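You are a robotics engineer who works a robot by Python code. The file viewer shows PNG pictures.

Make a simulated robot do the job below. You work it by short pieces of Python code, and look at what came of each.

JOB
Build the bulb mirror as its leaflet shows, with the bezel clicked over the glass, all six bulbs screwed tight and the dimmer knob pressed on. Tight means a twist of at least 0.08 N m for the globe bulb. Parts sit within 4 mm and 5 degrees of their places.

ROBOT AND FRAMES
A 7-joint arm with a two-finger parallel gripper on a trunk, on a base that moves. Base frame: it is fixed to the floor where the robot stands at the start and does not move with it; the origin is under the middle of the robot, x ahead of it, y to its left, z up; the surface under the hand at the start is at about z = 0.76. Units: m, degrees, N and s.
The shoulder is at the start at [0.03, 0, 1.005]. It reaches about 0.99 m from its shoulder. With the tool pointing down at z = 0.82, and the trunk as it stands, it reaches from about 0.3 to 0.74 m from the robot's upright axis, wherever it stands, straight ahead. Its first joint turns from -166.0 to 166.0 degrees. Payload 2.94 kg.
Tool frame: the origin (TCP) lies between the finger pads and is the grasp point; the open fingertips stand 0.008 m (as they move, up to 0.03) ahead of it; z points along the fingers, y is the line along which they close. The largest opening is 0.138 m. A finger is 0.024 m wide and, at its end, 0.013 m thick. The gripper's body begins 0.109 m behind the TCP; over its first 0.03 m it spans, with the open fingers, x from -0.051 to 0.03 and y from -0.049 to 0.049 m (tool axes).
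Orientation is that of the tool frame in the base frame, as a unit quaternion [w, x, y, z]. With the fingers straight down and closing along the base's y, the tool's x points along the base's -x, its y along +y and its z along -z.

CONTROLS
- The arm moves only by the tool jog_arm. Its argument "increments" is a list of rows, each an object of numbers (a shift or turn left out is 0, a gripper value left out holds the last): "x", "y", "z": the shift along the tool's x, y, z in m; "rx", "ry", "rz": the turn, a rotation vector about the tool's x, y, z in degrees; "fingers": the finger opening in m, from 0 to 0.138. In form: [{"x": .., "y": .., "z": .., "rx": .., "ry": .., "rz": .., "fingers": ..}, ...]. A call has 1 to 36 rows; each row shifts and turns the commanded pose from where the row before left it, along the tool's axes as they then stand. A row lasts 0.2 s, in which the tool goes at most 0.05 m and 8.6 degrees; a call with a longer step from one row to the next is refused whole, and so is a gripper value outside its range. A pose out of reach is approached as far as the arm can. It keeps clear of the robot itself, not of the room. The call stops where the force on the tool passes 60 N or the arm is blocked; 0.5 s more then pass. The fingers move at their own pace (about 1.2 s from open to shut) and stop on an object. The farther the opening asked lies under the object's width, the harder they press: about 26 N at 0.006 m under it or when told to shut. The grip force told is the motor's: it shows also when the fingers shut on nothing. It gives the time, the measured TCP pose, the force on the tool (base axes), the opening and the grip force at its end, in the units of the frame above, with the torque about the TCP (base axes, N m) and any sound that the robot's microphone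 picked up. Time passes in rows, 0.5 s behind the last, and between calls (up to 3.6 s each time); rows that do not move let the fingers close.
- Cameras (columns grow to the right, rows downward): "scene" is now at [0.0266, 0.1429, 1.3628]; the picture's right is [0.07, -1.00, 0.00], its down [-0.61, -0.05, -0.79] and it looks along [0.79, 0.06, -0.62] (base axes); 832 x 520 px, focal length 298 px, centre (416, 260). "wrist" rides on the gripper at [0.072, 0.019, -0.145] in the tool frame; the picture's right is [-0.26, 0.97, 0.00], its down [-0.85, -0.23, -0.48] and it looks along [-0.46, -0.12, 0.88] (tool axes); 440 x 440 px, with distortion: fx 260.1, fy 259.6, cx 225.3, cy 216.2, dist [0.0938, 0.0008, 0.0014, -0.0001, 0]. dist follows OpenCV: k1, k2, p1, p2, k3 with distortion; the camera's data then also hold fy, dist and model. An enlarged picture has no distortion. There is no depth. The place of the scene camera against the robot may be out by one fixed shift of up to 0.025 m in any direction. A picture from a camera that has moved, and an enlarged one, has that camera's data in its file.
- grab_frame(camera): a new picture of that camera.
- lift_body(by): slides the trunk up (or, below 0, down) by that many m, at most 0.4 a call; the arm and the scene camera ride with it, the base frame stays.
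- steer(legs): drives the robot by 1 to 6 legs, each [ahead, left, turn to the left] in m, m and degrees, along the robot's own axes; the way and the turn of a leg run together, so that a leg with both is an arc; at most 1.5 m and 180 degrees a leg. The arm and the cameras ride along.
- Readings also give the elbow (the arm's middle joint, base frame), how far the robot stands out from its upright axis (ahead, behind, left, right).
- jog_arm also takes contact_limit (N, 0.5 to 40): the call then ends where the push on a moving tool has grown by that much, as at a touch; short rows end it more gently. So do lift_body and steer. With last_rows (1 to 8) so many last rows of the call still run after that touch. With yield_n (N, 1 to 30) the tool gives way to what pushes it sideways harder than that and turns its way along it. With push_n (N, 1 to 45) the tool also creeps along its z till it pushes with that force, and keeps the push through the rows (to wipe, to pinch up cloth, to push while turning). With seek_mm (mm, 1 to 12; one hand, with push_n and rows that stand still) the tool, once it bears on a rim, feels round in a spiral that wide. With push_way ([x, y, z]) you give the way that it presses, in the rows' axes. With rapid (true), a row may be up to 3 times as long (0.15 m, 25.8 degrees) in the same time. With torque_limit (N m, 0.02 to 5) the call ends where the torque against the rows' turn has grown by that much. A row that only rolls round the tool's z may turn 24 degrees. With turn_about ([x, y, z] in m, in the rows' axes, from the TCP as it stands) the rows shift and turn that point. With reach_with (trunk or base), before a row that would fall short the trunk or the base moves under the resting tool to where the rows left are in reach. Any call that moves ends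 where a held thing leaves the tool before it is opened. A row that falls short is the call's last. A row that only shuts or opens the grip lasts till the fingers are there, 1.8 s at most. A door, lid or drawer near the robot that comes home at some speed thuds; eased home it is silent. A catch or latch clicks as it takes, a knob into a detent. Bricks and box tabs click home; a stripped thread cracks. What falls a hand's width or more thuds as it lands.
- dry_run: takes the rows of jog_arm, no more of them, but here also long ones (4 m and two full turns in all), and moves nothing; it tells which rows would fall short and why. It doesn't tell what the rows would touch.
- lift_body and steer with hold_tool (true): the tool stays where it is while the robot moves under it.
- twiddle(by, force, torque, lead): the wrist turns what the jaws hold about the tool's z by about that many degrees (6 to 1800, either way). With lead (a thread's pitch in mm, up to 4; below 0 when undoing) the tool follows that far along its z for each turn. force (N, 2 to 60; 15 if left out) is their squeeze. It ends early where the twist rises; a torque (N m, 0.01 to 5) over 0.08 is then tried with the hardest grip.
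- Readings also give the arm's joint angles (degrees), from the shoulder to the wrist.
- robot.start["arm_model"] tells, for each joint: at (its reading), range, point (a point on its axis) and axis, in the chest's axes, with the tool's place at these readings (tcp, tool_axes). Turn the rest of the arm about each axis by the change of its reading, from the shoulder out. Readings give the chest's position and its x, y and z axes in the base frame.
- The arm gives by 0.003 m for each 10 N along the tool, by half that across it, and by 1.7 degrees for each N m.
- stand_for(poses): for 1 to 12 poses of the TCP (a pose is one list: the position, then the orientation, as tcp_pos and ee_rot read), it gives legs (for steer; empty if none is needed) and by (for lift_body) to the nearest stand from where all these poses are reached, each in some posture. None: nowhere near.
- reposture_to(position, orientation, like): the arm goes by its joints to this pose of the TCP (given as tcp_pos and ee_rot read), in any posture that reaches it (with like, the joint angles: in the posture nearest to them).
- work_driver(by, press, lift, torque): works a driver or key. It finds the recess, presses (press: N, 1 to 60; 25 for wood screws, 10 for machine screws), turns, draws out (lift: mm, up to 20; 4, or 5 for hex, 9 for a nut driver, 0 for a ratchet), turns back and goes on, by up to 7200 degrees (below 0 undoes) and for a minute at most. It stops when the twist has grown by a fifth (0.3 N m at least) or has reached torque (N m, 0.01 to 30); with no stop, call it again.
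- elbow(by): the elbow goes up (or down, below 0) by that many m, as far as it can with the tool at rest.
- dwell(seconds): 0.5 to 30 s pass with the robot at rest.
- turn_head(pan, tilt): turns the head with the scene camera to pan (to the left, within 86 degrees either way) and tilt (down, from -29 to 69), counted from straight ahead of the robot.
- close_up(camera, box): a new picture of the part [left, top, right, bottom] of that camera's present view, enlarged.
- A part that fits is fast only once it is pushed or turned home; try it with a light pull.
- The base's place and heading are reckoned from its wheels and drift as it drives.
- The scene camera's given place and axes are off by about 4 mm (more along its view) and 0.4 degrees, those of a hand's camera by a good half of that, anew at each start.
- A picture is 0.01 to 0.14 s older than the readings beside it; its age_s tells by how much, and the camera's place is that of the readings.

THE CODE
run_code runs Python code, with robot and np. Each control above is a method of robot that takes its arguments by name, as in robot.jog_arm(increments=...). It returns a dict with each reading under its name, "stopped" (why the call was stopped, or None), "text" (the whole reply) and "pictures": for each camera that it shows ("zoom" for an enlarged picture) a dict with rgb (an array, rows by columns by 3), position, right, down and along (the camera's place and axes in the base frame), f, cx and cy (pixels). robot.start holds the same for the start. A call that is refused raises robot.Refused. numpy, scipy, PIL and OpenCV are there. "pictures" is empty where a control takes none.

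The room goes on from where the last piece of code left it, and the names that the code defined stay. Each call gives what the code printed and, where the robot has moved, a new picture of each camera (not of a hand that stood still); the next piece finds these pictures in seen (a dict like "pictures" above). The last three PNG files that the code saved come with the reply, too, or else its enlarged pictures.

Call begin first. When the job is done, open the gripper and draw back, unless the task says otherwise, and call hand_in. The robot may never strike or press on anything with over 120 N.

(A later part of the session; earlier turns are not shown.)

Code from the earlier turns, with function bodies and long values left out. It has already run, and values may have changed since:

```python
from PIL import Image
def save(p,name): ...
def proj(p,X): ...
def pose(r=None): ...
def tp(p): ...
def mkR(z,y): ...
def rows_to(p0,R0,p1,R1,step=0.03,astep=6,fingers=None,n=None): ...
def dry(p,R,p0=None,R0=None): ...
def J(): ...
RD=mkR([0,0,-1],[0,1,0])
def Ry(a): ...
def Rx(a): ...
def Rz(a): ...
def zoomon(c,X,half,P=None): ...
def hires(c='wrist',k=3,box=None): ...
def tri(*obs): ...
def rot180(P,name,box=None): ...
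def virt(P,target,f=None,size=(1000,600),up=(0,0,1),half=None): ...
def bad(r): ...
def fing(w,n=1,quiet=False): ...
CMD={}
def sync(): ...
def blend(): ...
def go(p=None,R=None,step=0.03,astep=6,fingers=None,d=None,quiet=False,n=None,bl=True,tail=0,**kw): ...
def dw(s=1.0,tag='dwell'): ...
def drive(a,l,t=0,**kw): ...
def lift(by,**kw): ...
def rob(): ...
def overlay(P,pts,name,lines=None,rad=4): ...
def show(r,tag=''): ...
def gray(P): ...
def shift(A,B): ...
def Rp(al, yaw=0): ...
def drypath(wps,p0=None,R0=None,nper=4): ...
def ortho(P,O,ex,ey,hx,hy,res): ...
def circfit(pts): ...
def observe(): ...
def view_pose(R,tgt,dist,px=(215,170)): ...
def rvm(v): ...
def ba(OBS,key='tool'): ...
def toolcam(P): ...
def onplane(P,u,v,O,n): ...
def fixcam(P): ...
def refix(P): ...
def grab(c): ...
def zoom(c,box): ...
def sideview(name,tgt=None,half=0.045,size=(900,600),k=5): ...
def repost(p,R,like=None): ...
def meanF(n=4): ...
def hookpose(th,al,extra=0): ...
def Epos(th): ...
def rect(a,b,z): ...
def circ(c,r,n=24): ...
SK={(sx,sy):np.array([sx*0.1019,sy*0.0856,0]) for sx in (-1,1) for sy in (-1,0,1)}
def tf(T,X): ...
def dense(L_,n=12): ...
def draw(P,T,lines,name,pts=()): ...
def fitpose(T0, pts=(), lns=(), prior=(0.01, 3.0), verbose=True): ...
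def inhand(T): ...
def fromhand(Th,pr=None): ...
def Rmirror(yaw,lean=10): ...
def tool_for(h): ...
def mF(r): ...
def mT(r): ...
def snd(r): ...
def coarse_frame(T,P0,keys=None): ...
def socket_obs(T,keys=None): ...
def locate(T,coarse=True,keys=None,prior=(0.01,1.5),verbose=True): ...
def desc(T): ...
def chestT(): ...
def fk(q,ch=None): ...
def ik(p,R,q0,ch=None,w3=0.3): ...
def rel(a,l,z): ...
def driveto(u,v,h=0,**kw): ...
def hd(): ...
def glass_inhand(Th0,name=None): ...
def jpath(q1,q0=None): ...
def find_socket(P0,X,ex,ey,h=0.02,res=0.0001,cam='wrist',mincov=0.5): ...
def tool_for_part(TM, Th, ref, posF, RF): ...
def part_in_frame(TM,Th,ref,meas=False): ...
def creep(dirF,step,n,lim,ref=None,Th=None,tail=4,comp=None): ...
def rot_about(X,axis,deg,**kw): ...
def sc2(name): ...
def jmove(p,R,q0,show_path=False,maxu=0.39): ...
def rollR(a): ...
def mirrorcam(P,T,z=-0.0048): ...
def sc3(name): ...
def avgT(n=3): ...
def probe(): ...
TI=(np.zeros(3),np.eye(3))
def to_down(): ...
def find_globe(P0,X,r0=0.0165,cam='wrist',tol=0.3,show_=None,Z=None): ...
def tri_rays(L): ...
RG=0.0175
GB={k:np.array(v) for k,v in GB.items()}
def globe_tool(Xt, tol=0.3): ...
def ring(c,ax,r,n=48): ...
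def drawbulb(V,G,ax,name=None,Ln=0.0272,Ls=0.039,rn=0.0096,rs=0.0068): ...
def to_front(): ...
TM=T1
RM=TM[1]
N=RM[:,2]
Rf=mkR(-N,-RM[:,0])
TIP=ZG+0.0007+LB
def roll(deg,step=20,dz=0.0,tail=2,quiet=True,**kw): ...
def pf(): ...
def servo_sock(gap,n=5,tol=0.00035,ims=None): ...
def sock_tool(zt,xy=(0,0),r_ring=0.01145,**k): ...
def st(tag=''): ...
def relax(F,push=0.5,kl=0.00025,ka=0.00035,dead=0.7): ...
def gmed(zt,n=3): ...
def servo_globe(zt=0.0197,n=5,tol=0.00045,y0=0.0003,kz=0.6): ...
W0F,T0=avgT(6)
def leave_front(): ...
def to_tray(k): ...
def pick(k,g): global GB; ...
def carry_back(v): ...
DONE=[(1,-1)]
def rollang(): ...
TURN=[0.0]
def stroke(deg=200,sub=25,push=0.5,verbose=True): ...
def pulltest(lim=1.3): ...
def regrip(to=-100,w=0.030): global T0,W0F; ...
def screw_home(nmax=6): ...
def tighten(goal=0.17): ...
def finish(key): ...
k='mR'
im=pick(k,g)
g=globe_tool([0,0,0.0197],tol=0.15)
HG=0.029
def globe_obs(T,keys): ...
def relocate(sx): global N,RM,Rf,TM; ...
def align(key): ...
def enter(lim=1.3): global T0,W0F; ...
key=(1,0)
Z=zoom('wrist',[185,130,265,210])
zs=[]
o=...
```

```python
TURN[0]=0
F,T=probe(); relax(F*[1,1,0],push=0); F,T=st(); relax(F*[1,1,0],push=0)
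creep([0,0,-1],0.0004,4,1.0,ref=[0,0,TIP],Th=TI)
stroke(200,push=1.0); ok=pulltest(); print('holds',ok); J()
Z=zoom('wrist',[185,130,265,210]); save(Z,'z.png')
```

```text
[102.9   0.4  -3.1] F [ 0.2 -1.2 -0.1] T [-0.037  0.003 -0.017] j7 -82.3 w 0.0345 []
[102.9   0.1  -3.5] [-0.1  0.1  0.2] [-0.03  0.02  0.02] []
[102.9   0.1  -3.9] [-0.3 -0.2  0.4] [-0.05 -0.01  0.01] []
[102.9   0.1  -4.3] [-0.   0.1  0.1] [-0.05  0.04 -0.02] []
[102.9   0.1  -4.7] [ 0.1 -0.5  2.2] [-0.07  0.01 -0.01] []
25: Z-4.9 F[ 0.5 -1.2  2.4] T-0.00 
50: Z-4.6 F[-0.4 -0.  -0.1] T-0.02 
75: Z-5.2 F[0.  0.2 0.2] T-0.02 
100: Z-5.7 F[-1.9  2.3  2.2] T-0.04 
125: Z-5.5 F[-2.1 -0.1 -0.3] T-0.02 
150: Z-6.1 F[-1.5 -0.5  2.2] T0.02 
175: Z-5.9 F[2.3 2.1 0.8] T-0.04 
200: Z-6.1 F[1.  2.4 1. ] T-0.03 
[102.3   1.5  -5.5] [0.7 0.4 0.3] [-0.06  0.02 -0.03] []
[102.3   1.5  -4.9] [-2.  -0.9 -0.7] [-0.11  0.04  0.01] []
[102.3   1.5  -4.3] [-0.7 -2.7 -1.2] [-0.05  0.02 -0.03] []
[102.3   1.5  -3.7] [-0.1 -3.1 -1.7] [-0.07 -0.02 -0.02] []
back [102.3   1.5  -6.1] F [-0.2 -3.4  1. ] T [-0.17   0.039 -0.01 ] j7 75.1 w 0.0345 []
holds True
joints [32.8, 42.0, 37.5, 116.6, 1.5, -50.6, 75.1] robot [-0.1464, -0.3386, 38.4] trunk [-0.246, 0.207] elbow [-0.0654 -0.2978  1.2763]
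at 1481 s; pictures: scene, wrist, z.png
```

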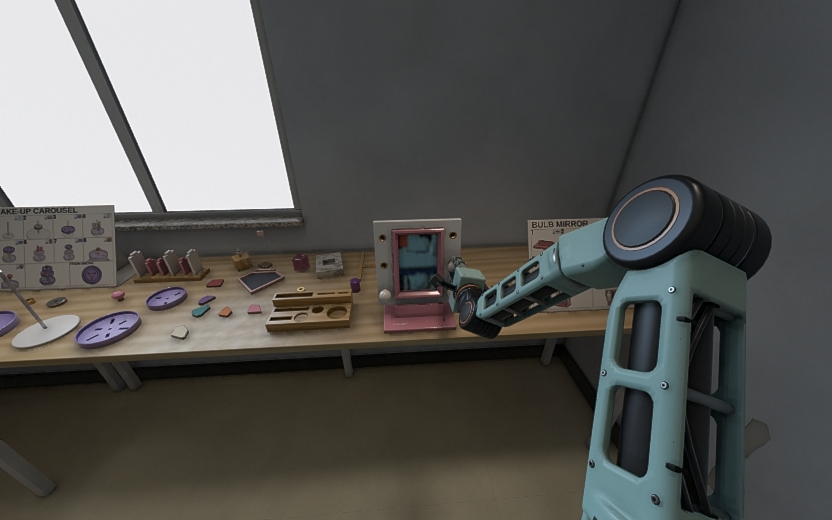

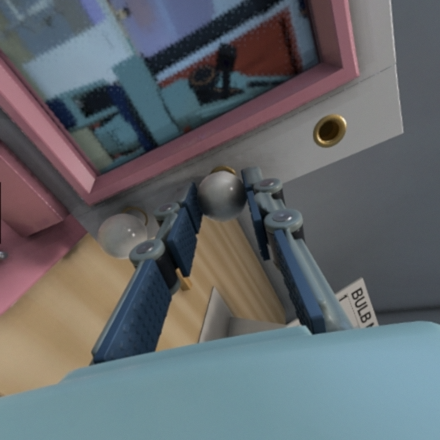

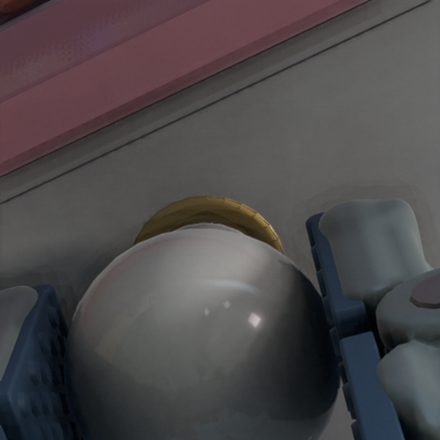

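```python
def pulltest(lim=1.5):
    z0=pf()[2]; ok=False
    for i in range(3):
        F,T=probe()
        if np.abs(F[:2]).max()<1.2: break
        relax(F*[1,1,0],push=0)
    for i in range(9):
        go(CMD['p']+N*0.0006,step=0.001,tail=2,bl=False,quiet=True); F,T=st('pull')
        if F[2]<-lim and np.linalg.norm(F[:2])<1.2*abs(F[2]): ok=True; break
        if F[2]<-3: break
        relax(F*[1,1,0],push=0)
    go(CMD['p']-N*(pf()[2]-z0),step=0.001,tail=2,bl=False,quiet=True); F,T=st('back'); relax(F,push=0); return ok
ok=pulltest(); print('holds',ok)
if ok:
    print('seated',screw_home(),TURN)
    tighten()
Z=zoomon('scene',tf(TM,SK[key]+[0,0,0.02]).reshape(3),0.045); save(Z,'z.png')
```

```text
pull [102.3   0.6  -5.5] F [-0. -0. -0.] T [-0.083  0.023 -0.016] j7 75.1 w 0.0345 []
pull [102.3   0.6  -4.9] F [ 0.1  0.1 -1.1] T [ 0.012  0.011 -0.023] j7 75.1 w 0.0345 []
pull [102.3   0.6  -4.3] F [ 0.2  0.  -1.2] T [ 0.075 -0.002 -0.009] j7 75.2 w 0.0345 []
pull [102.3   0.6  -3.7] F [ 0.   0.1 -1.3] T [ 0.074 -0.001  0.004] j7 75.2 w 0.0345 []
pull [102.3   0.6  -3.1] F [-0.   0.2 -1.9] T [ 0.137 -0.031 -0.016] j7 75.2 w 0.0345 []
back [102.3   0.6  -6.1] F [ 0.   0.5 -0.2] T [-0.006 -0.005 -0.01 ] j7 75.1 w 0.0345 []
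holds True
  globe [ 1.33  0.19 -0.24] 0.68
  globe [ 0.23 -0.22 -0.14] 0.66
400: Z-8.1 F[-0.9 -0.1 -0. ] T-0.01 
  globe [ 1.55  0.13 -0.43] 0.68
  globe [ 0.61  0.   -0.36] 0.67
  globe [ 0.63 -0.03 -0.32] 0.67
600: Z-9.2 F[-0.1  0.8  0.1] T-0.02 
  globe [ 1.11 -0.44 -0.45] 0.67
  globe [-0.23  0.41 -0.26] 0.66
800: Z-10.6 F[-0.3  0.   0.7] T-0.02 
  globe [ 1.91  0.75 -0.36] 0.69
  globe [ 0.53 -0.47 -0.44] 0.7
825: Z-10.7 F[ 0.2 -0.1 -0. ] T-0.00 
850: Z-10.9 F[ 0.2 -0.  -0. ] T-0.01 
875: Z-11.1 F[0.4 0.1 0.2] T-0.04 
900: Z-11.3 F[ 0.1  0.1 -0.7] T0.04 
925: Z-11.9 F[-0.6 -0.1 -0.2] T0.06 
950: Z-12.3 F[-0.   0.1 -0.4] T0.10 
975: Z-12.8 F[ 0.9  0.3 -0.2] T0.11 
seated True [975]
  globe [ 0.94  0.27 -1.41] 0.58
  globe [-0.05 -0.23 -1.58] 0.58
  globe [-0.33 -0.34 -0.62] 0.59
tighten [np.float64(0.17), np.float64(0.22), ('avg', np.float64(0.193))] grip 15.2 Z -11.6
[]
at 1648 s; pictures: scene, wrist, z.png
```

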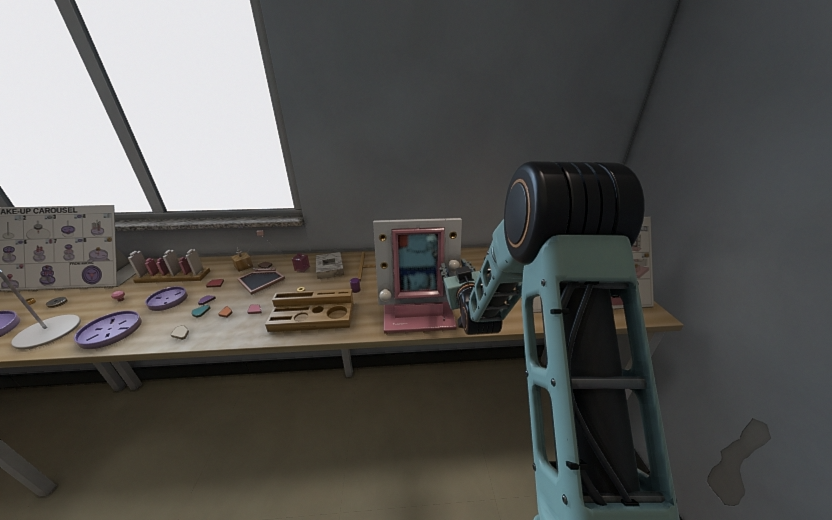

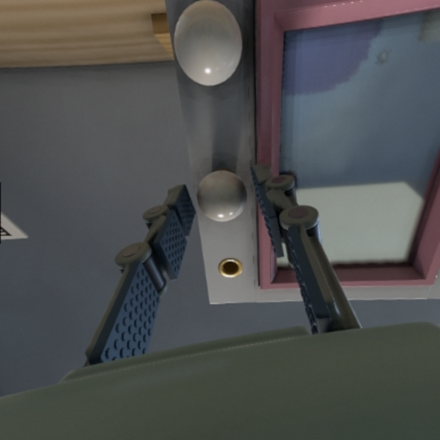

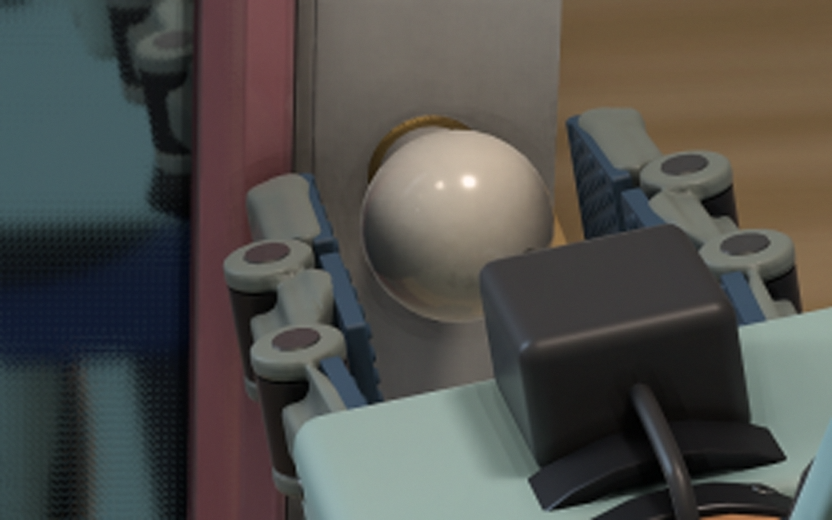

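```python
def finish(key):
    DONE.append(key)
    r=go(CMD['p']+N*0.045,step=0.01,tail=1,quiet=True); print(snd(r))
    r=go(tf(TM,[0.03*key[0],0.0,0.165]).reshape(3),Rf,tail=3,quiet=True); J()
    Z=hires('wrist',2); Image.fromarray(Z['rgb']).save('h0.png')
finish(key)
leave_front()
k='mL'; P=to_tray(k)
g=find_globe(P,GB[k],RG,tol=0.35); print(g['X'],g['q'],GB[k]); Image.fromarray(g['im']).save('g.png')
```

```text
[]
joints [-2.9, 23.2, 7.5, 137.1, 11.1, -60.2, -6.6] robot [-0.1464, -0.3386, 38.4] trunk [-0.246, 0.207] elbow [-0.121  -0.1585  1.3427]
robot at (array([-0.4129, -0.1801]), np.float64(1.1000000000000014))
 p [ 0.2471 -0.1658  1.0018] z [ 0.928  0.019 -0.371] y [-0.021  1.    -0.   ] F [0.6 0.5 0.3] T [-0.03  0.01  0.02] w 0.0464 g 0.1
joints [4.7, 17.1, 5.5, 125.5, 1.1, -30.7, -2.6] robot [-0.2176, -0.3949, 38.7] trunk [-0.246, 0.208] elbow [-0.2447 -0.186   1.3584]
jmove [-1.7, 11.5, -1.9, 104.8, 1.0, 38.6, -1.2]  
 p [ 0.0461 -0.1706  0.9999] z [ 0.002 -0.001 -1.   ] y [-0.023  1.    -0.001] F [ 0.  -0.8  0.1] T [-0.02 -0.04  0.  ] w 0.0464 g 0.1
joints [-1.9, 9.4, -1.9, 103.2, 0.4, 67.4, -0.8] robot [-0.2176, -0.3949, 38.7] trunk [-0.246, 0.208] elbow [-0.2925 -0.1732  1.377 ]
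lift p [ 0.0464 -0.1707  1.13  ] z [-0.004  0.001 -1.   ] y [-0.023  1.     0.001] F [-0.3 -0.2  1.3] T [ 0.04 -0.   -0.02] w 0.0464 g 0.0
joints [-0.4, 9.7, -0.2, 103.0, 0.1, 67.4, -0.5] robot [-0.2176, -0.3949, 38.7] trunk [-0.376, 0.078] elbow [-0.2891 -0.1773  1.5029]
robot at (array([-0.3048, -0.2323]), np.float64(-0.20000000000000284))
robot at (array([ 0.103 , -0.2564]), np.float64(-0.20000000000000284))
 p [ 0.7481 -0.1823  0.9675] z [ 0.001 -0.003 -1.   ] y [-0.006  1.    -0.003] F [ 0.1 -0.2  0.4] T [ 0.04 -0.    0.01] w 0.0464 g 0.0 Fmean [ 0.09  0.12 -0.02]
joints [-7.0, 48.3, 0.2, 68.9, -0.4, 62.9, 6.7] robot [0.2386, -0.14, 37.4] trunk [-0.376, 0.078] elbow [ 0.4224 -0.2238  1.3707]
[ 0.7472 -0.1715  0.8094] 1.0 [ 0.747  -0.1748  0.808 ]
at 1670 s; pictures: scene, wrist, h0.png, g.png
```

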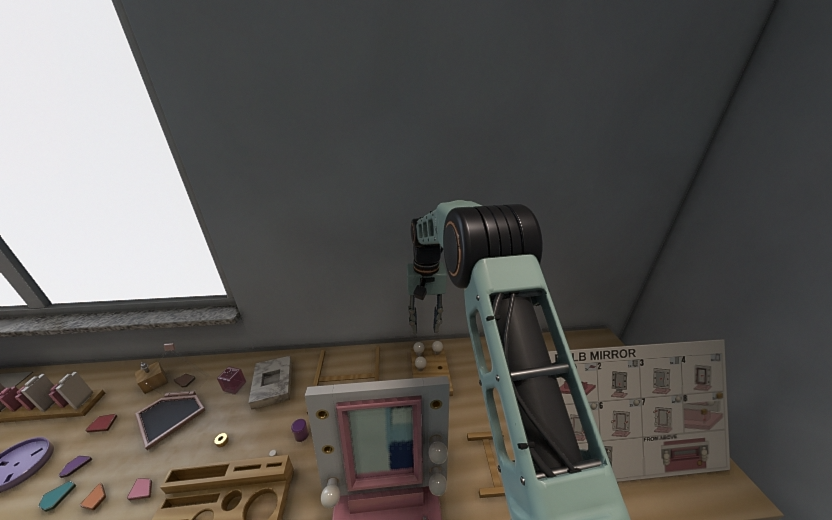

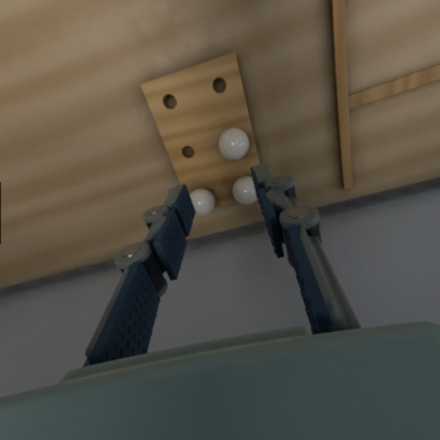

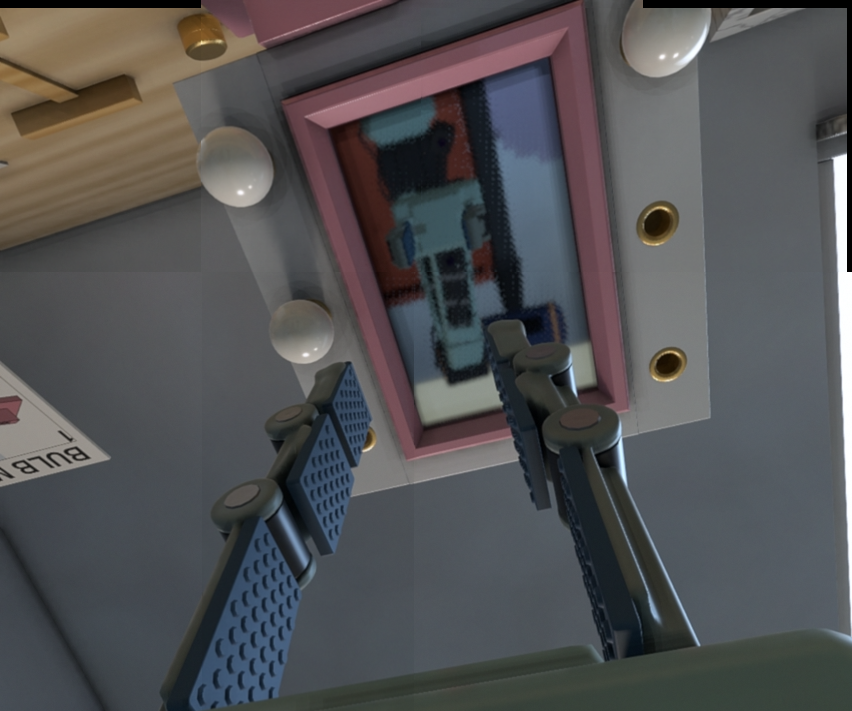

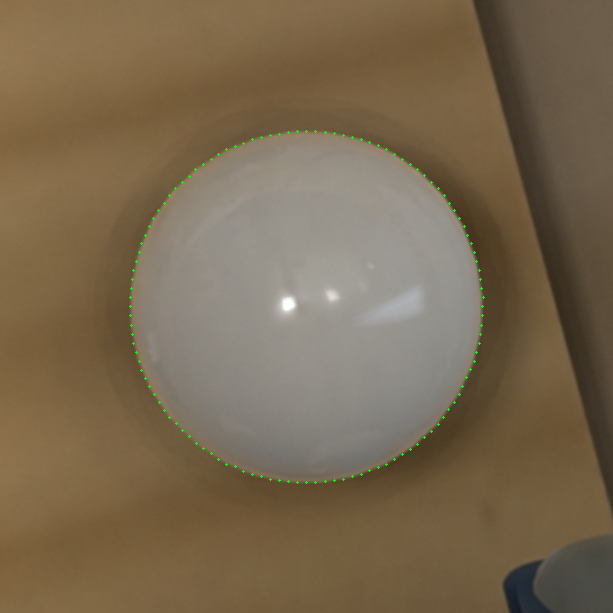

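```python
im=pick(k,g); Z=carry_back(0.02)
g=globe_tool([0,0,0.0197],tol=0.15); print(g['X']*1000,g['q'])
Image.fromarray(np.hstack([im,g['im']])).save('g0.png')
key=(-1,0); align(key); print(enter())
o=sock_tool(pf()[2]); print(o['xy']*1000,o['cov'])
Z=zoom('wrist',[185,130,265,210]); save(Z,'z.png')
```

```text
joints [-7.9, 56.5, 0.2, 70.9, -0.4, 52.7, 7.7] robot [0.2386, -0.14, 37.4] trunk [-0.376, 0.078] elbow [ 0.4496 -0.213   1.3265]
above [-1.4  2.7 59.8] 1.0
 p [ 0.7458 -0.1697  0.8281] z [ 0.001 -0.003 -1.   ] y [-0.006  1.    -0.003] F [-0.4  0.2  0. ] T [0.03 0.   0.  ] w 0.0464 g 0.1 Fmean [ 0.11  0.01 -0.24]
  globe [ 0.01 -1.81 -0.11] 0.98
  globe [-0.1  -0.79  0.01] 0.94
  globe [-0.17  0.22  0.07] 1.0
 p [ 0.746  -0.1722  0.8281] z [ 0.001 -0.004 -1.   ] y [ 0.003  1.    -0.004] F [0.2 0.9 0.1] T [ 0.02 -0.    0.01] w 0.0345 g 12.6 Fmean [ 0.07 -0.01  0.25]
held [-0.08  0.38 18.6 ] 0.7972222222222222 []
 p [ 0.7461 -0.1725  0.8336] z [ 0.001 -0.004 -1.   ] y [ 0.003  1.    -0.004] F [-0.8 -0.2 -0.4] T [-0.04  0.    0.01] w 0.0345 g 12.7 Fmean [-0.03  0.04 -0.28]
[]
 p [ 0.7478 -0.1731  0.9031] z [-0.001 -0.004 -1.   ] y [ 0.003  1.    -0.004] F [-0.   0.3  0.4] T [ 0.02 -0.01  0.01] w 0.0345 g 12.7 Fmean [-0.06  0.07  0.13]
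lifted [-0.47  0.2  19.43] 0.5916666666666667
robot at (array([-0.4078, -0.2185]), np.float64(-0.6000000000000014))
robot at (array([-0.4088,  0.0146]), np.float64(-0.6000000000000014))
lift p [0.0913 0.0084 1.0218] z [-0.002  0.007 -1.   ] y [0.013 1.    0.007] F [ 0.3 -0.1 -1.3] T [-0.02  0.02  0.01] w 0.0345 g 12.3
joints [0.6, 15.5, 0.1, 91.5, 0.3, 73.3, -0.3] robot [-0.333, -0.2376, 37.0] trunk [-0.246, 0.208] elbow [-0.2564  0.011   1.3646]
 p [0.1915 0.0082 1.0398] z [ 0.498 -0.009 -0.867] y [ 0.007  1.    -0.007] F [ 0.6 -0.5 -0.4] T [0.03 0.   0.  ] w 0.0345 g 13.0
joints [0.2, 10.8, 0.1, 101.0, -0.7, 38.4, 0.3] robot [-0.333, -0.2376, 37.0] trunk [-0.246, 0.208] elbow [-0.2811  0.0134  1.3747]
jmove [1.7, 18.4, 1.3, 117.5, -0.4, -27.8, 0.0]  
robot at (array([-0.3311,  0.0183]), np.float64(0.0))
[-0.5671  0.1109 19.5581] 0.5666666666666667
joints [11.6, 11.3, -1.5, 130.6, -21.0, -43.0, 13.4] robot [-0.2732, -0.1872, 37.6] trunk [-0.246, 0.208] elbow [-0.1923 -0.0029  1.372 ]
coarse [0.002 0.    0.   ]
  globe (1, 0) [100.8  -0.4  28.5] 0.89
  globe (1, -1) [101.  -85.8  28.1] 0.83
  globe (-1, -1) [-101.1  -85.7   28.8] 0.88
  globe (1, 0) [101.1  -0.8  29. ] 0.89
3 10 obs
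fit: rms 1.14 shift mm [ 1.1 -0.1 -0. ] +- [0.2 0.1 0.1] rot [ 0.13 -1.05  0.51] +- [0.04 0.13 0.14]
origin [ 0.4513 -0.0817  0.9453] yaw 2.71 lean 9.51 roll -0.15
joints [4.3, 28.5, 1.7, 130.9, -6.5, -60.1, 1.9] robot [-0.2732, -0.1872, 37.6] trunk [-0.246, 0.208] elbow [-0.0959  0.0067  1.3249]
far [ 0.88 -1.05] 11.46 0.9722222222222222
joints [-18.1, 30.3, -23.1, 131.1, -7.4, -61.3, -85.6] robot [-0.2732, -0.1872, 37.6] trunk [-0.246, 0.208] elbow [-0.098   0.0703  1.32  ]
  gap 50.0 off [-0.18  2.15] free [-0.18  2.45] 11.42 0.94
  gap 50.0 off [0.6  0.38] free [0.6  0.68] 11.43 0.97
  gap 22.0 off [1.89 0.67] free [1.85 0.96] 11.49 0.67
  gap 22.0 off [ 0.09 -0.8 ] free [ 0.03 -0.52] 11.5 0.64
  gap 22.0 off [-0.06  0.24] free [-0.1   0.52] 11.49 0.61
  gap 8.0 off [-1.43  0.26] free [-1.66  0.47] 11.65 0.44
  gap 8.0 off [-0.2  -0.57] free [-0.45 -0.34] 11.65 0.5
  gap 8.0 off [-0.33  0.35] free [-0.57  0.56] 11.65 0.5
  gap 8.0 off [-0.32  0.36] free [-0.56  0.57] 11.65 0.5
  gap 8.0 off [-0.34  0.36] free [-0.59  0.57] 11.66 0.5
[-101.9   -1.5    4.3] [ 0.1 -0.  -0. ] [ 0.01  0.   -0.02] []
[-101.9   -1.5    3.6] [-0.2 -0.  -0.4] [0.02 0.03 0.02] []
[-101.9   -1.5    2.9] [ 0.1 -0.2 -0.1] [ 0.02  0.02 -0.02] []
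[-101.9   -1.5    2.2] [ 0.3  0.  -0.5] [-0.04 -0.02 -0.01] []
[-101.9   -1.5    1.5] [-0.  -0.2 -0.2] [-0.03  0.01 -0.02] []
[-101.9   -1.5    0.8] [-0.3 -0.  -0.5] [ 0.03 -0.01 -0.04] []
[-101.9   -1.5    0.1] [ 0.4 -0.1  0.5] [-0.   -0.04 -0.02] []
[-101.9   -1.5   -0.6] [0.6 0.  0.6] [-0.02 -0.04  0.  ] []
[-101.9   -1.5   -1.3] [0.3 0.  0. ] [-0.03 -0.05  0.  ] []
[-101.9   -1.5   -2. ] [ 0.2  0.  -0.2] [-0.01 -0.04 -0.03] []
[-101.9   -1.5   -2.7] [ 0.1 -0.1 -0.1] [-0.    0.01  0.  ] []
[-101.9   -1.5   -3.4] [-0.4 -0.  -0.1] [-0.01 -0.02 -0.  ] []
[-101.9   -1.5   -4.1] [1.7 0.1 0.1] [-0.03 -0.05 -0.01] []
[-101.9   -1.5   -4.8] [ 1.7 -0.1 -0.1] [ 0.01 -0.08  0.01] []
[-101.9   -1.5   -5.5] [ 0.5 -0.3  1.5] [-0.01  0.02 -0.02] []
True
[1.378  0.6329] 0.4166666666666667
at 1742 s; pictures: scene, wrist, g0.png, g.png, z.png
```

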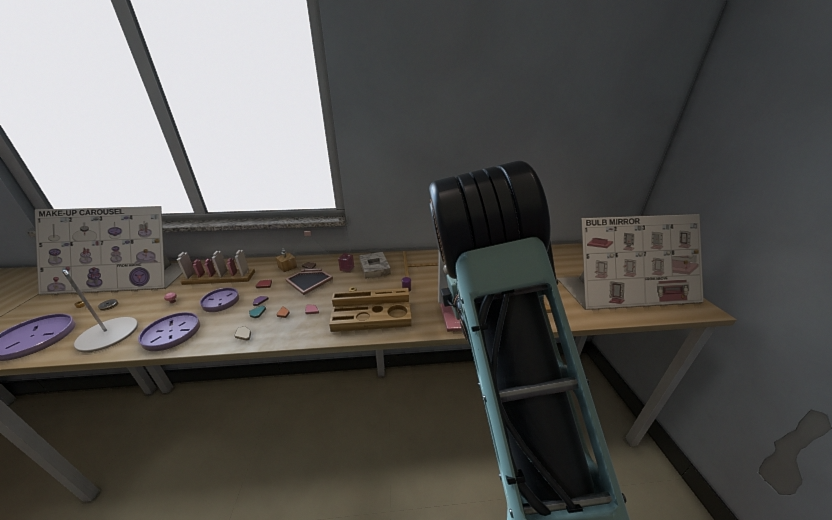

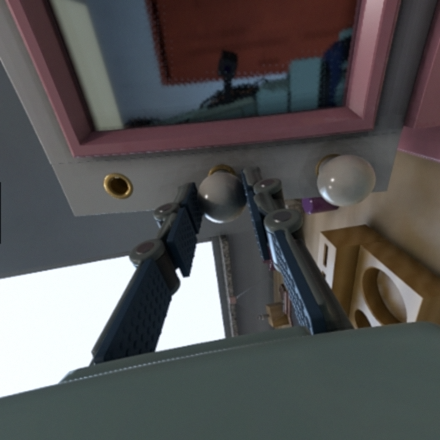

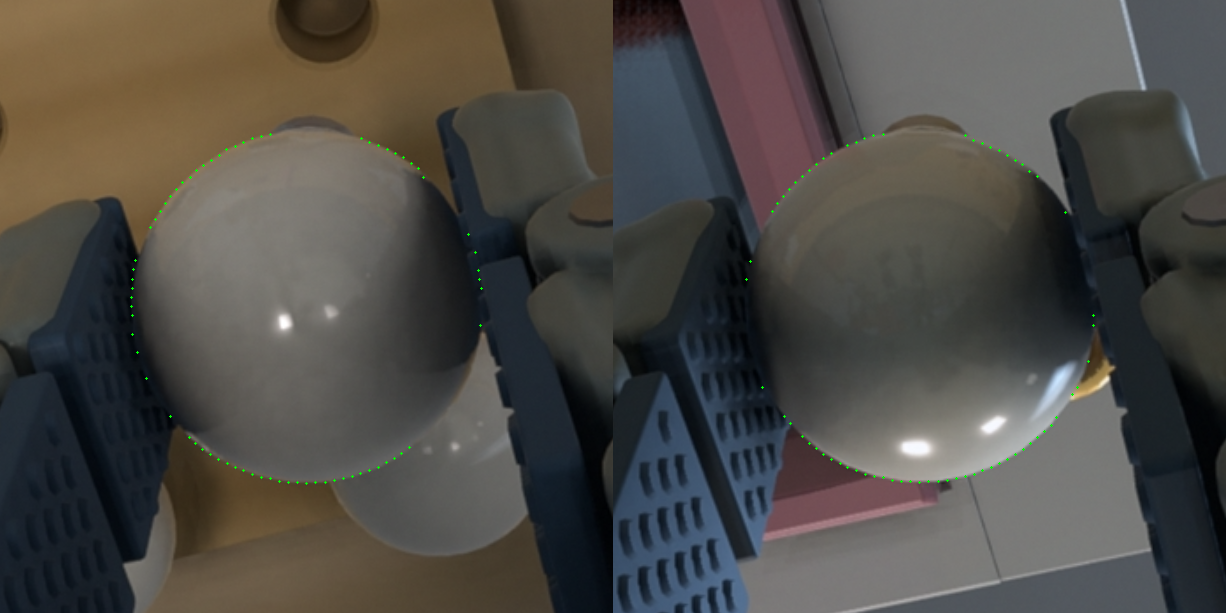

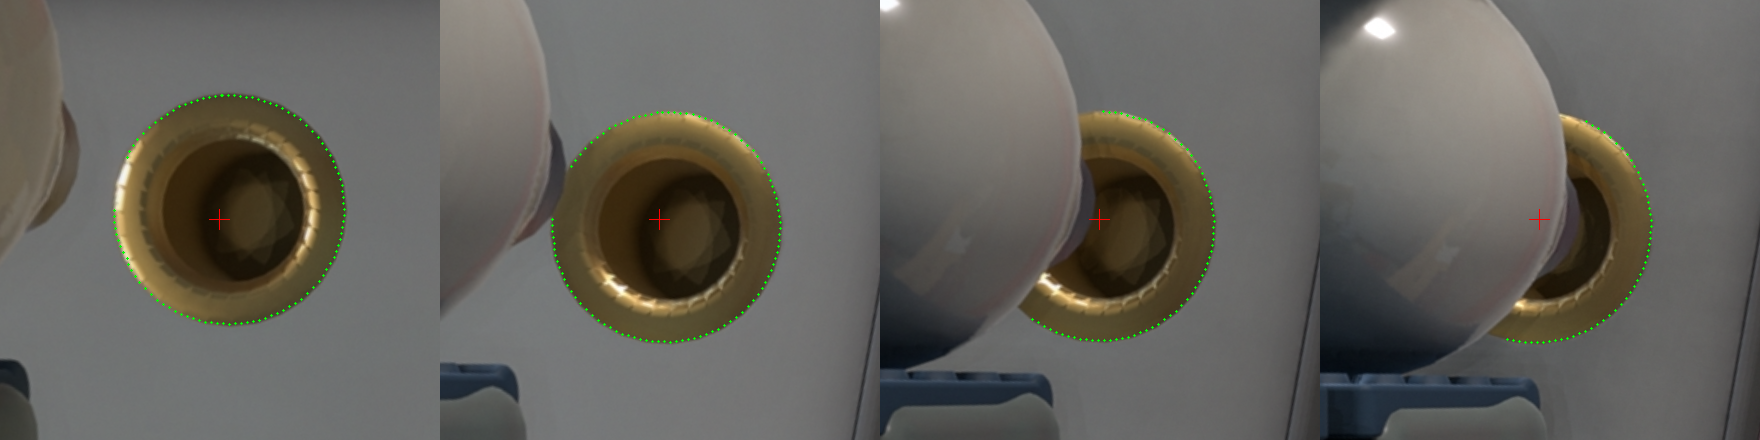

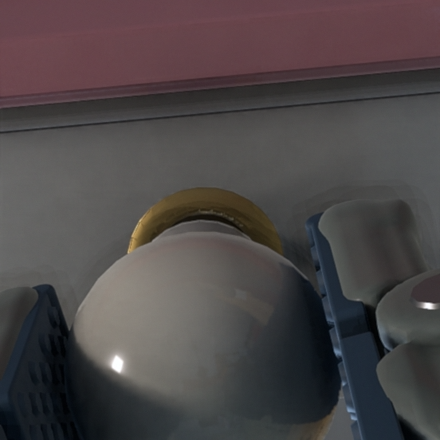

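```python
def straighten(target=-0.0002):
    zs=[]
    for i in range(5):
        o=sock_tool(pf()[2]); print('ring',(o['xy']*1000).round(2),round(o['cov'],2))
        if o['xy'][0]<target and o['xy'][0]>-0.002: break
        go(CMD['p']+CMD['R'][:,0]*0.0006*np.sign(o['xy'][0]+0.001),step=0.001,tail=2,bl=False,quiet=True); F,T=st()
        Ft=CMD['R'].T@RM@F
        if abs(Ft[1])>1: go(CMD['p']+CMD['R'][:,1]*np.clip(Ft[1]*0.00025,-0.001,0.001),step=0.001,tail=2,bl=False,quiet=True)
    return zoom('wrist',[185,130,265,210])['rgb']
def first_stroke():
    TURN[0]=0
    for i in range(2): F,T=probe(); relax(F*[1,1,0],push=0)
    F,T=probe()
    if F[2]<1.0: creep([0,0,-1],0.0004,6,1.0,ref=[0,0,TIP],Th=TI)
    stroke(200,push=1.0); ok=pulltest(); print('holds',ok); J(); return ok
z1=straighten(); ok=first_stroke()
z2=zoom('wrist',[185,130,265,210])['rgb']; Image.fromarray(np.hstack([z1,z2]).astype(np.uint8)).save('z.png')
```

```text
ring [1.38 0.63] 0.42
 [-101.3   -1.4   -5.5] F [1.9 0.7 0.8] T [-0.101 -0.025 -0.011] j7 -83.3 w 0.0345 []
ring [-0.08  0.51] 0.36
 [-100.7   -1.3   -5.5] F [ 0.7 -0.3  2.2] T [-0.117 -0.015 -0.032] j7 -83.2 w 0.0345 []
ring [-0.04  0.53] 0.36
 [-100.1   -1.2   -5.5] F [-1.2 -0.2  2.3] T [-0.117  0.024 -0.026] j7 -83.0 w 0.0345 []
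ring [0.   0.55] 0.36
 [-99.5  -1.1  -5.5] F [-1.2 -0.4  2.4] T [-0.112  0.013 -0.018] j7 -83.0 w 0.0345 []
ring [-0.    0.56] 0.36
 [-98.9  -1.   -5.5] F [-2.5 -0.4  2.1] T [-0.11   0.024 -0.024] j7 -82.9 w 0.0345 []
25: Z-5.7 F[-1.7 -1.   2.4] T-0.03 
50: Z-5.4 F[-2.6 -0.8 -0.1] T-0.03 
75: Z-5.9 F[-1.  -0.7  0.1] T-0.04 
100: Z-6.5 F[-0.5 -0.3  2.5] T0.00 
125: Z-6.1 F[-2.2 -2.1 -0.5] T-0.02 
150: Z-6.9 F[-0.5  0.2  0.1] T-0.02 
175: Z-7.4 F[-0.7 -0.6  2.6] T0.03 
200: Z-7.0 F[-0.1  0.7 -0.2] T-0.02 
pull [-102.    -1.7   -6.8] F [0.1 2.1 0.5] T [ 0.085 -0.027 -0.02 ] j7 75.4 w 0.0345 []
pull [-102.    -1.2   -6.2] F [ 0.2  0.5 -0.8] T [ 0.118 -0.026 -0.027] j7 75.5 w 0.0345 []
pull [-102.    -1.2   -5.6] F [ 0.1  0.6 -1. ] T [ 0.093 -0.039 -0.011] j7 75.5 w 0.0345 []
pull [-102.    -1.2   -5. ] F [ 0.4  0.5 -1.7] T [ 0.189 -0.03  -0.02 ] j7 75.5 w 0.0345 []
back [-102.    -1.2   -7.4] F [ 0.  -0.5  1.8] T [-0.028 -0.008 -0.012] j7 75.4 w 0.0345 []
holds True
joints [33.6, 43.0, 38.5, 117.9, -1.9, -52.8, 75.4] robot [-0.2732, -0.1872, 37.6] trunk [-0.246, 0.208] elbow [-0.0655 -0.1086  1.2717]
at 1798 s; pictures: scene, wrist, z.png
```

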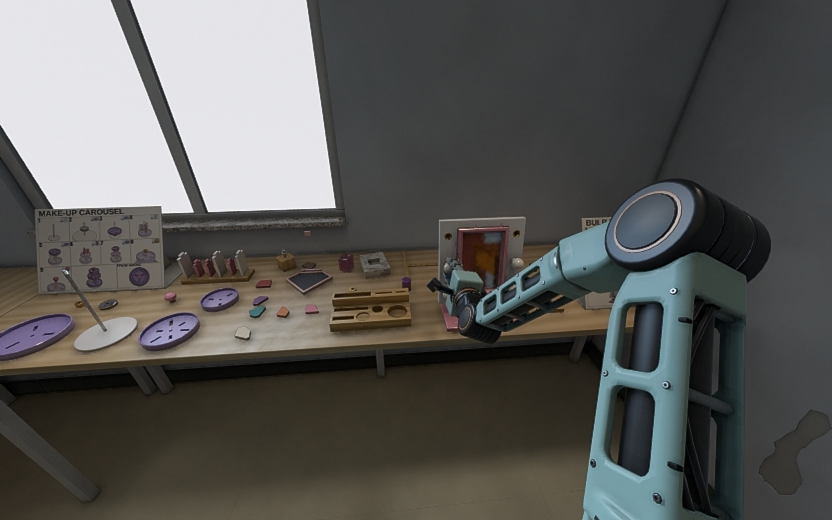

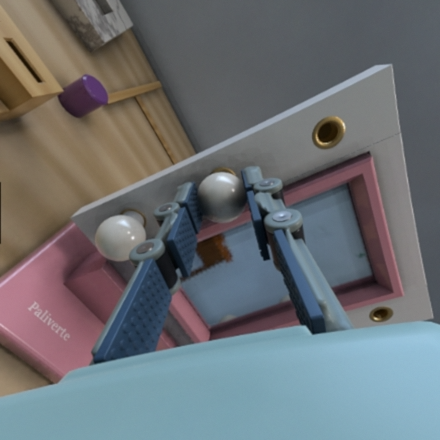

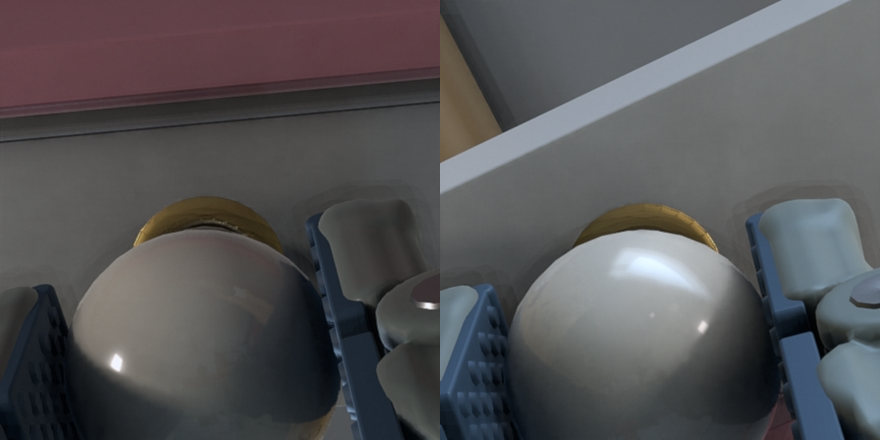

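```python
print('seated',screw_home(),TURN)
tighten()
Z=zoomon('scene',tf(TM,SK[key]+[0,0,0.02]).reshape(3),0.045); save(Z,'z.png')
```

```text
globe [ 1.65  0.86 -0.61] 0.66
  globe [ 0.17  0.01 -0.6 ] 0.62
400: Z-8.0 F[-0.1  0.3 -0.7] T-0.02 
  globe [ 0.94  0.34 -0.97] 0.68
  globe [ 0.69  0.04 -0.84] 0.68
  globe [ 0.64  0.06 -0.78] 0.68
600: Z-9.9 F[-2.4  2.   0.5] T-0.00 
  globe [ 2.62  0.85 -0.9 ] 0.74
  globe [ 0.82 -0.53 -1.04] 0.68
  globe [-0.25  0.05  0.13] 0.67
800: Z-10.9 F[-1.8  0.  -0.7] T-0.02 
  globe [ 1.1   1.36 -0.39] 0.71
  globe [ 0.41  0.11 -0.5 ] 0.66
825: Z-11.3 F[-0.3 -0.5  2.3] T-0.00 
850: Z-10.9 F[-0.6 -0.5  1.6] T-0.03 
875: Z-10.7 F[ 0.2 -0.  -0.3] T-0.02 
900: Z-11.2 F[-0.4 -0.1  0.6] T0.06 
925: Z-11.4 F[ 0.2  0.1 -0. ] T0.11 
seated True [925]
  globe [ 0.12  0.53 -0.52] 0.61
tighten [np.float64(0.231), ('avg', np.float64(0.225))] grip 15.4 Z -11.4
[]
at 1938 s; pictures: scene, wrist, z.png
```

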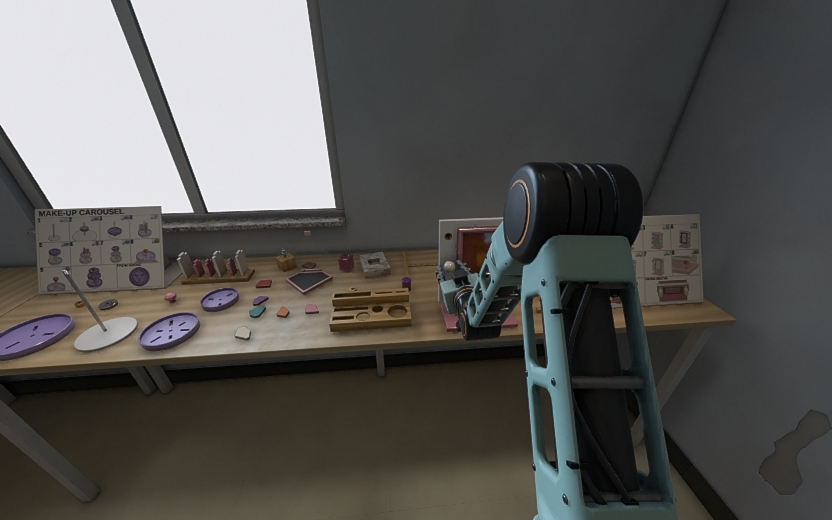

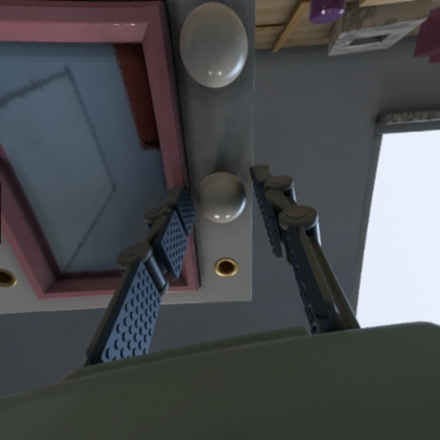

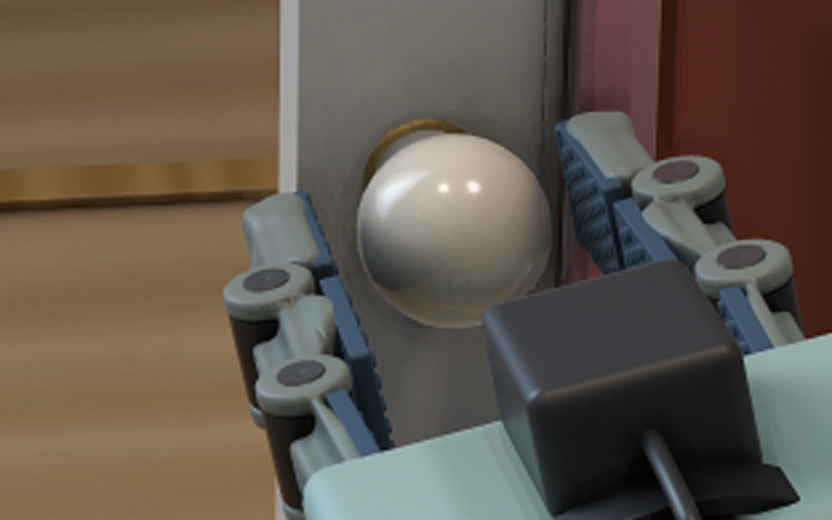

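```python
def to_tray(k):
    lift(0.13)
    go(rel(0.48,0,1.18),Rz(hd())@RD,quiet=True)
    c,h=rob()
    if abs(c[1]+0.225)>0.06: driveto(-0.30,-0.215,0)
    driveto(0.125,-0.232,0)
    go([GB[k][0]-0.04,-0.25,1.16],RD,quiet=True)
    go([GB[k][0]-0.005,GB[k][1]-0.005,0.97],RD,tail=3); J()
    P=grab('wrist'); return P
def carry_back(v):
    p=CMD['p']
    go([min(p[0],0.76),-0.26,1.02],RD,step=0.025,quiet=True); go([0.68,-0.27,1.20],RD,quiet=True)
    go(rel(0.50,0,1.24),Rz(hd())@RD,tail=2,quiet=True)
    P=grab('scene'); p,R=pose(); Z=zoomon('scene',p+R@[0,0,0.03],0.04,P)
    driveto(-0.41,-0.20,0)
    if abs(v+0.20)>0.05: driveto(-0.41,v,0)
    go(rel(0.50,0,1.15),Rz(hd())@RD,quiet=True)
    lift(-0.13)
    to_front()
    go(rel(0.64,0.0,0.99),Rz(hd())@Ry(-80)@RD,quiet=True)
    driveto(-0.33,v,0)
    return Z
finish(key)
leave_front()
k='fR'; P=to_tray(k)
g=find_globe(P,GB[k],RG,tol=0.35); print(g['X'],g['q'],GB[k]); Image.fromarray(g['im']).save('g.png')
```

```text
[]
joints [16.9, 24.7, 0.9, 136.0, -21.3, -62.2, 6.8] robot [-0.2732, -0.1872, 37.6] trunk [-0.246, 0.208] elbow [-0.1246 -0.0322  1.3369]
robot at (array([-0.408 ,  0.0207]), np.float64(-0.30000000000000426))
 p [0.2541 0.0165 0.9991] z [ 0.928 -0.002 -0.374] y [0.002 1.    0.001] F [ 0.6 -0.3 -0.4] T [0.01 0.   0.01] w 0.0469 g 0.0
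joints [3.4, 17.3, 3.5, 125.6, 0.5, -30.9, -1.5] robot [-0.3362, -0.2327, 37.3] trunk [-0.246, 0.208] elbow [-0.2369  0.0138  1.3595]
jmove [1.2, 11.6, 1.1, 104.6, 0.0, 39.0, 0.1]  
 p [0.0515 0.0178 0.9992] z [ 0.003  0.001 -1.   ] y [0.007 1.    0.001] F [-0.8  0.3 -0.1] T [ 0.01  0.03 -0.02] w 0.0469 g 0.2
joints [1.1, 9.4, 0.9, 103.2, -0.2, 67.3, 0.1] robot [-0.3362, -0.2327, 37.3] trunk [-0.246, 0.208] elbow [-0.2828  0.0212  1.3747]
lift p [0.0522 0.0176 1.1289] z [-0.003 -0.001 -1.   ] y [ 0.007  1.    -0.001] F [ 0.2 -0.3 -0.4] T [-0.01  0.03 -0.02] w 0.0469 g 0.1
joints [0.3, 9.6, 0.1, 103.2, 0.0, 67.2, 0.0] robot [-0.3362, -0.2327, 37.3] trunk [-0.376, 0.078] elbow [-0.2822  0.0209  1.5053]
robot at (array([-0.2974, -0.2097]), np.float64(-0.10000000000000142))
robot at (array([ 0.1144, -0.2348]), np.float64(0.19999999999999574))
 p [ 0.8024 -0.2358  0.9677] z [ 0.001  0.002 -1.   ] y [0.001 1.    0.002] F [-0.6  0.4  0. ] T [ 0.02  0.01 -0.03] w 0.0469 g 0.3 Fmean [ 0.54 -0.33 -0.45]
joints [0.2, 55.9, -0.1, 54.4, 0.1, 69.8, -0.1] robot [0.2343, -0.1159, 37.8] trunk [-0.376, 0.077] elbow [ 0.4648 -0.2361  1.3301]
[ 0.8056 -0.2273  0.8095] 1.0 [ 0.8072 -0.2312  0.808 ]
at 1962 s; pictures: scene, wrist, h0.png, g.png
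```

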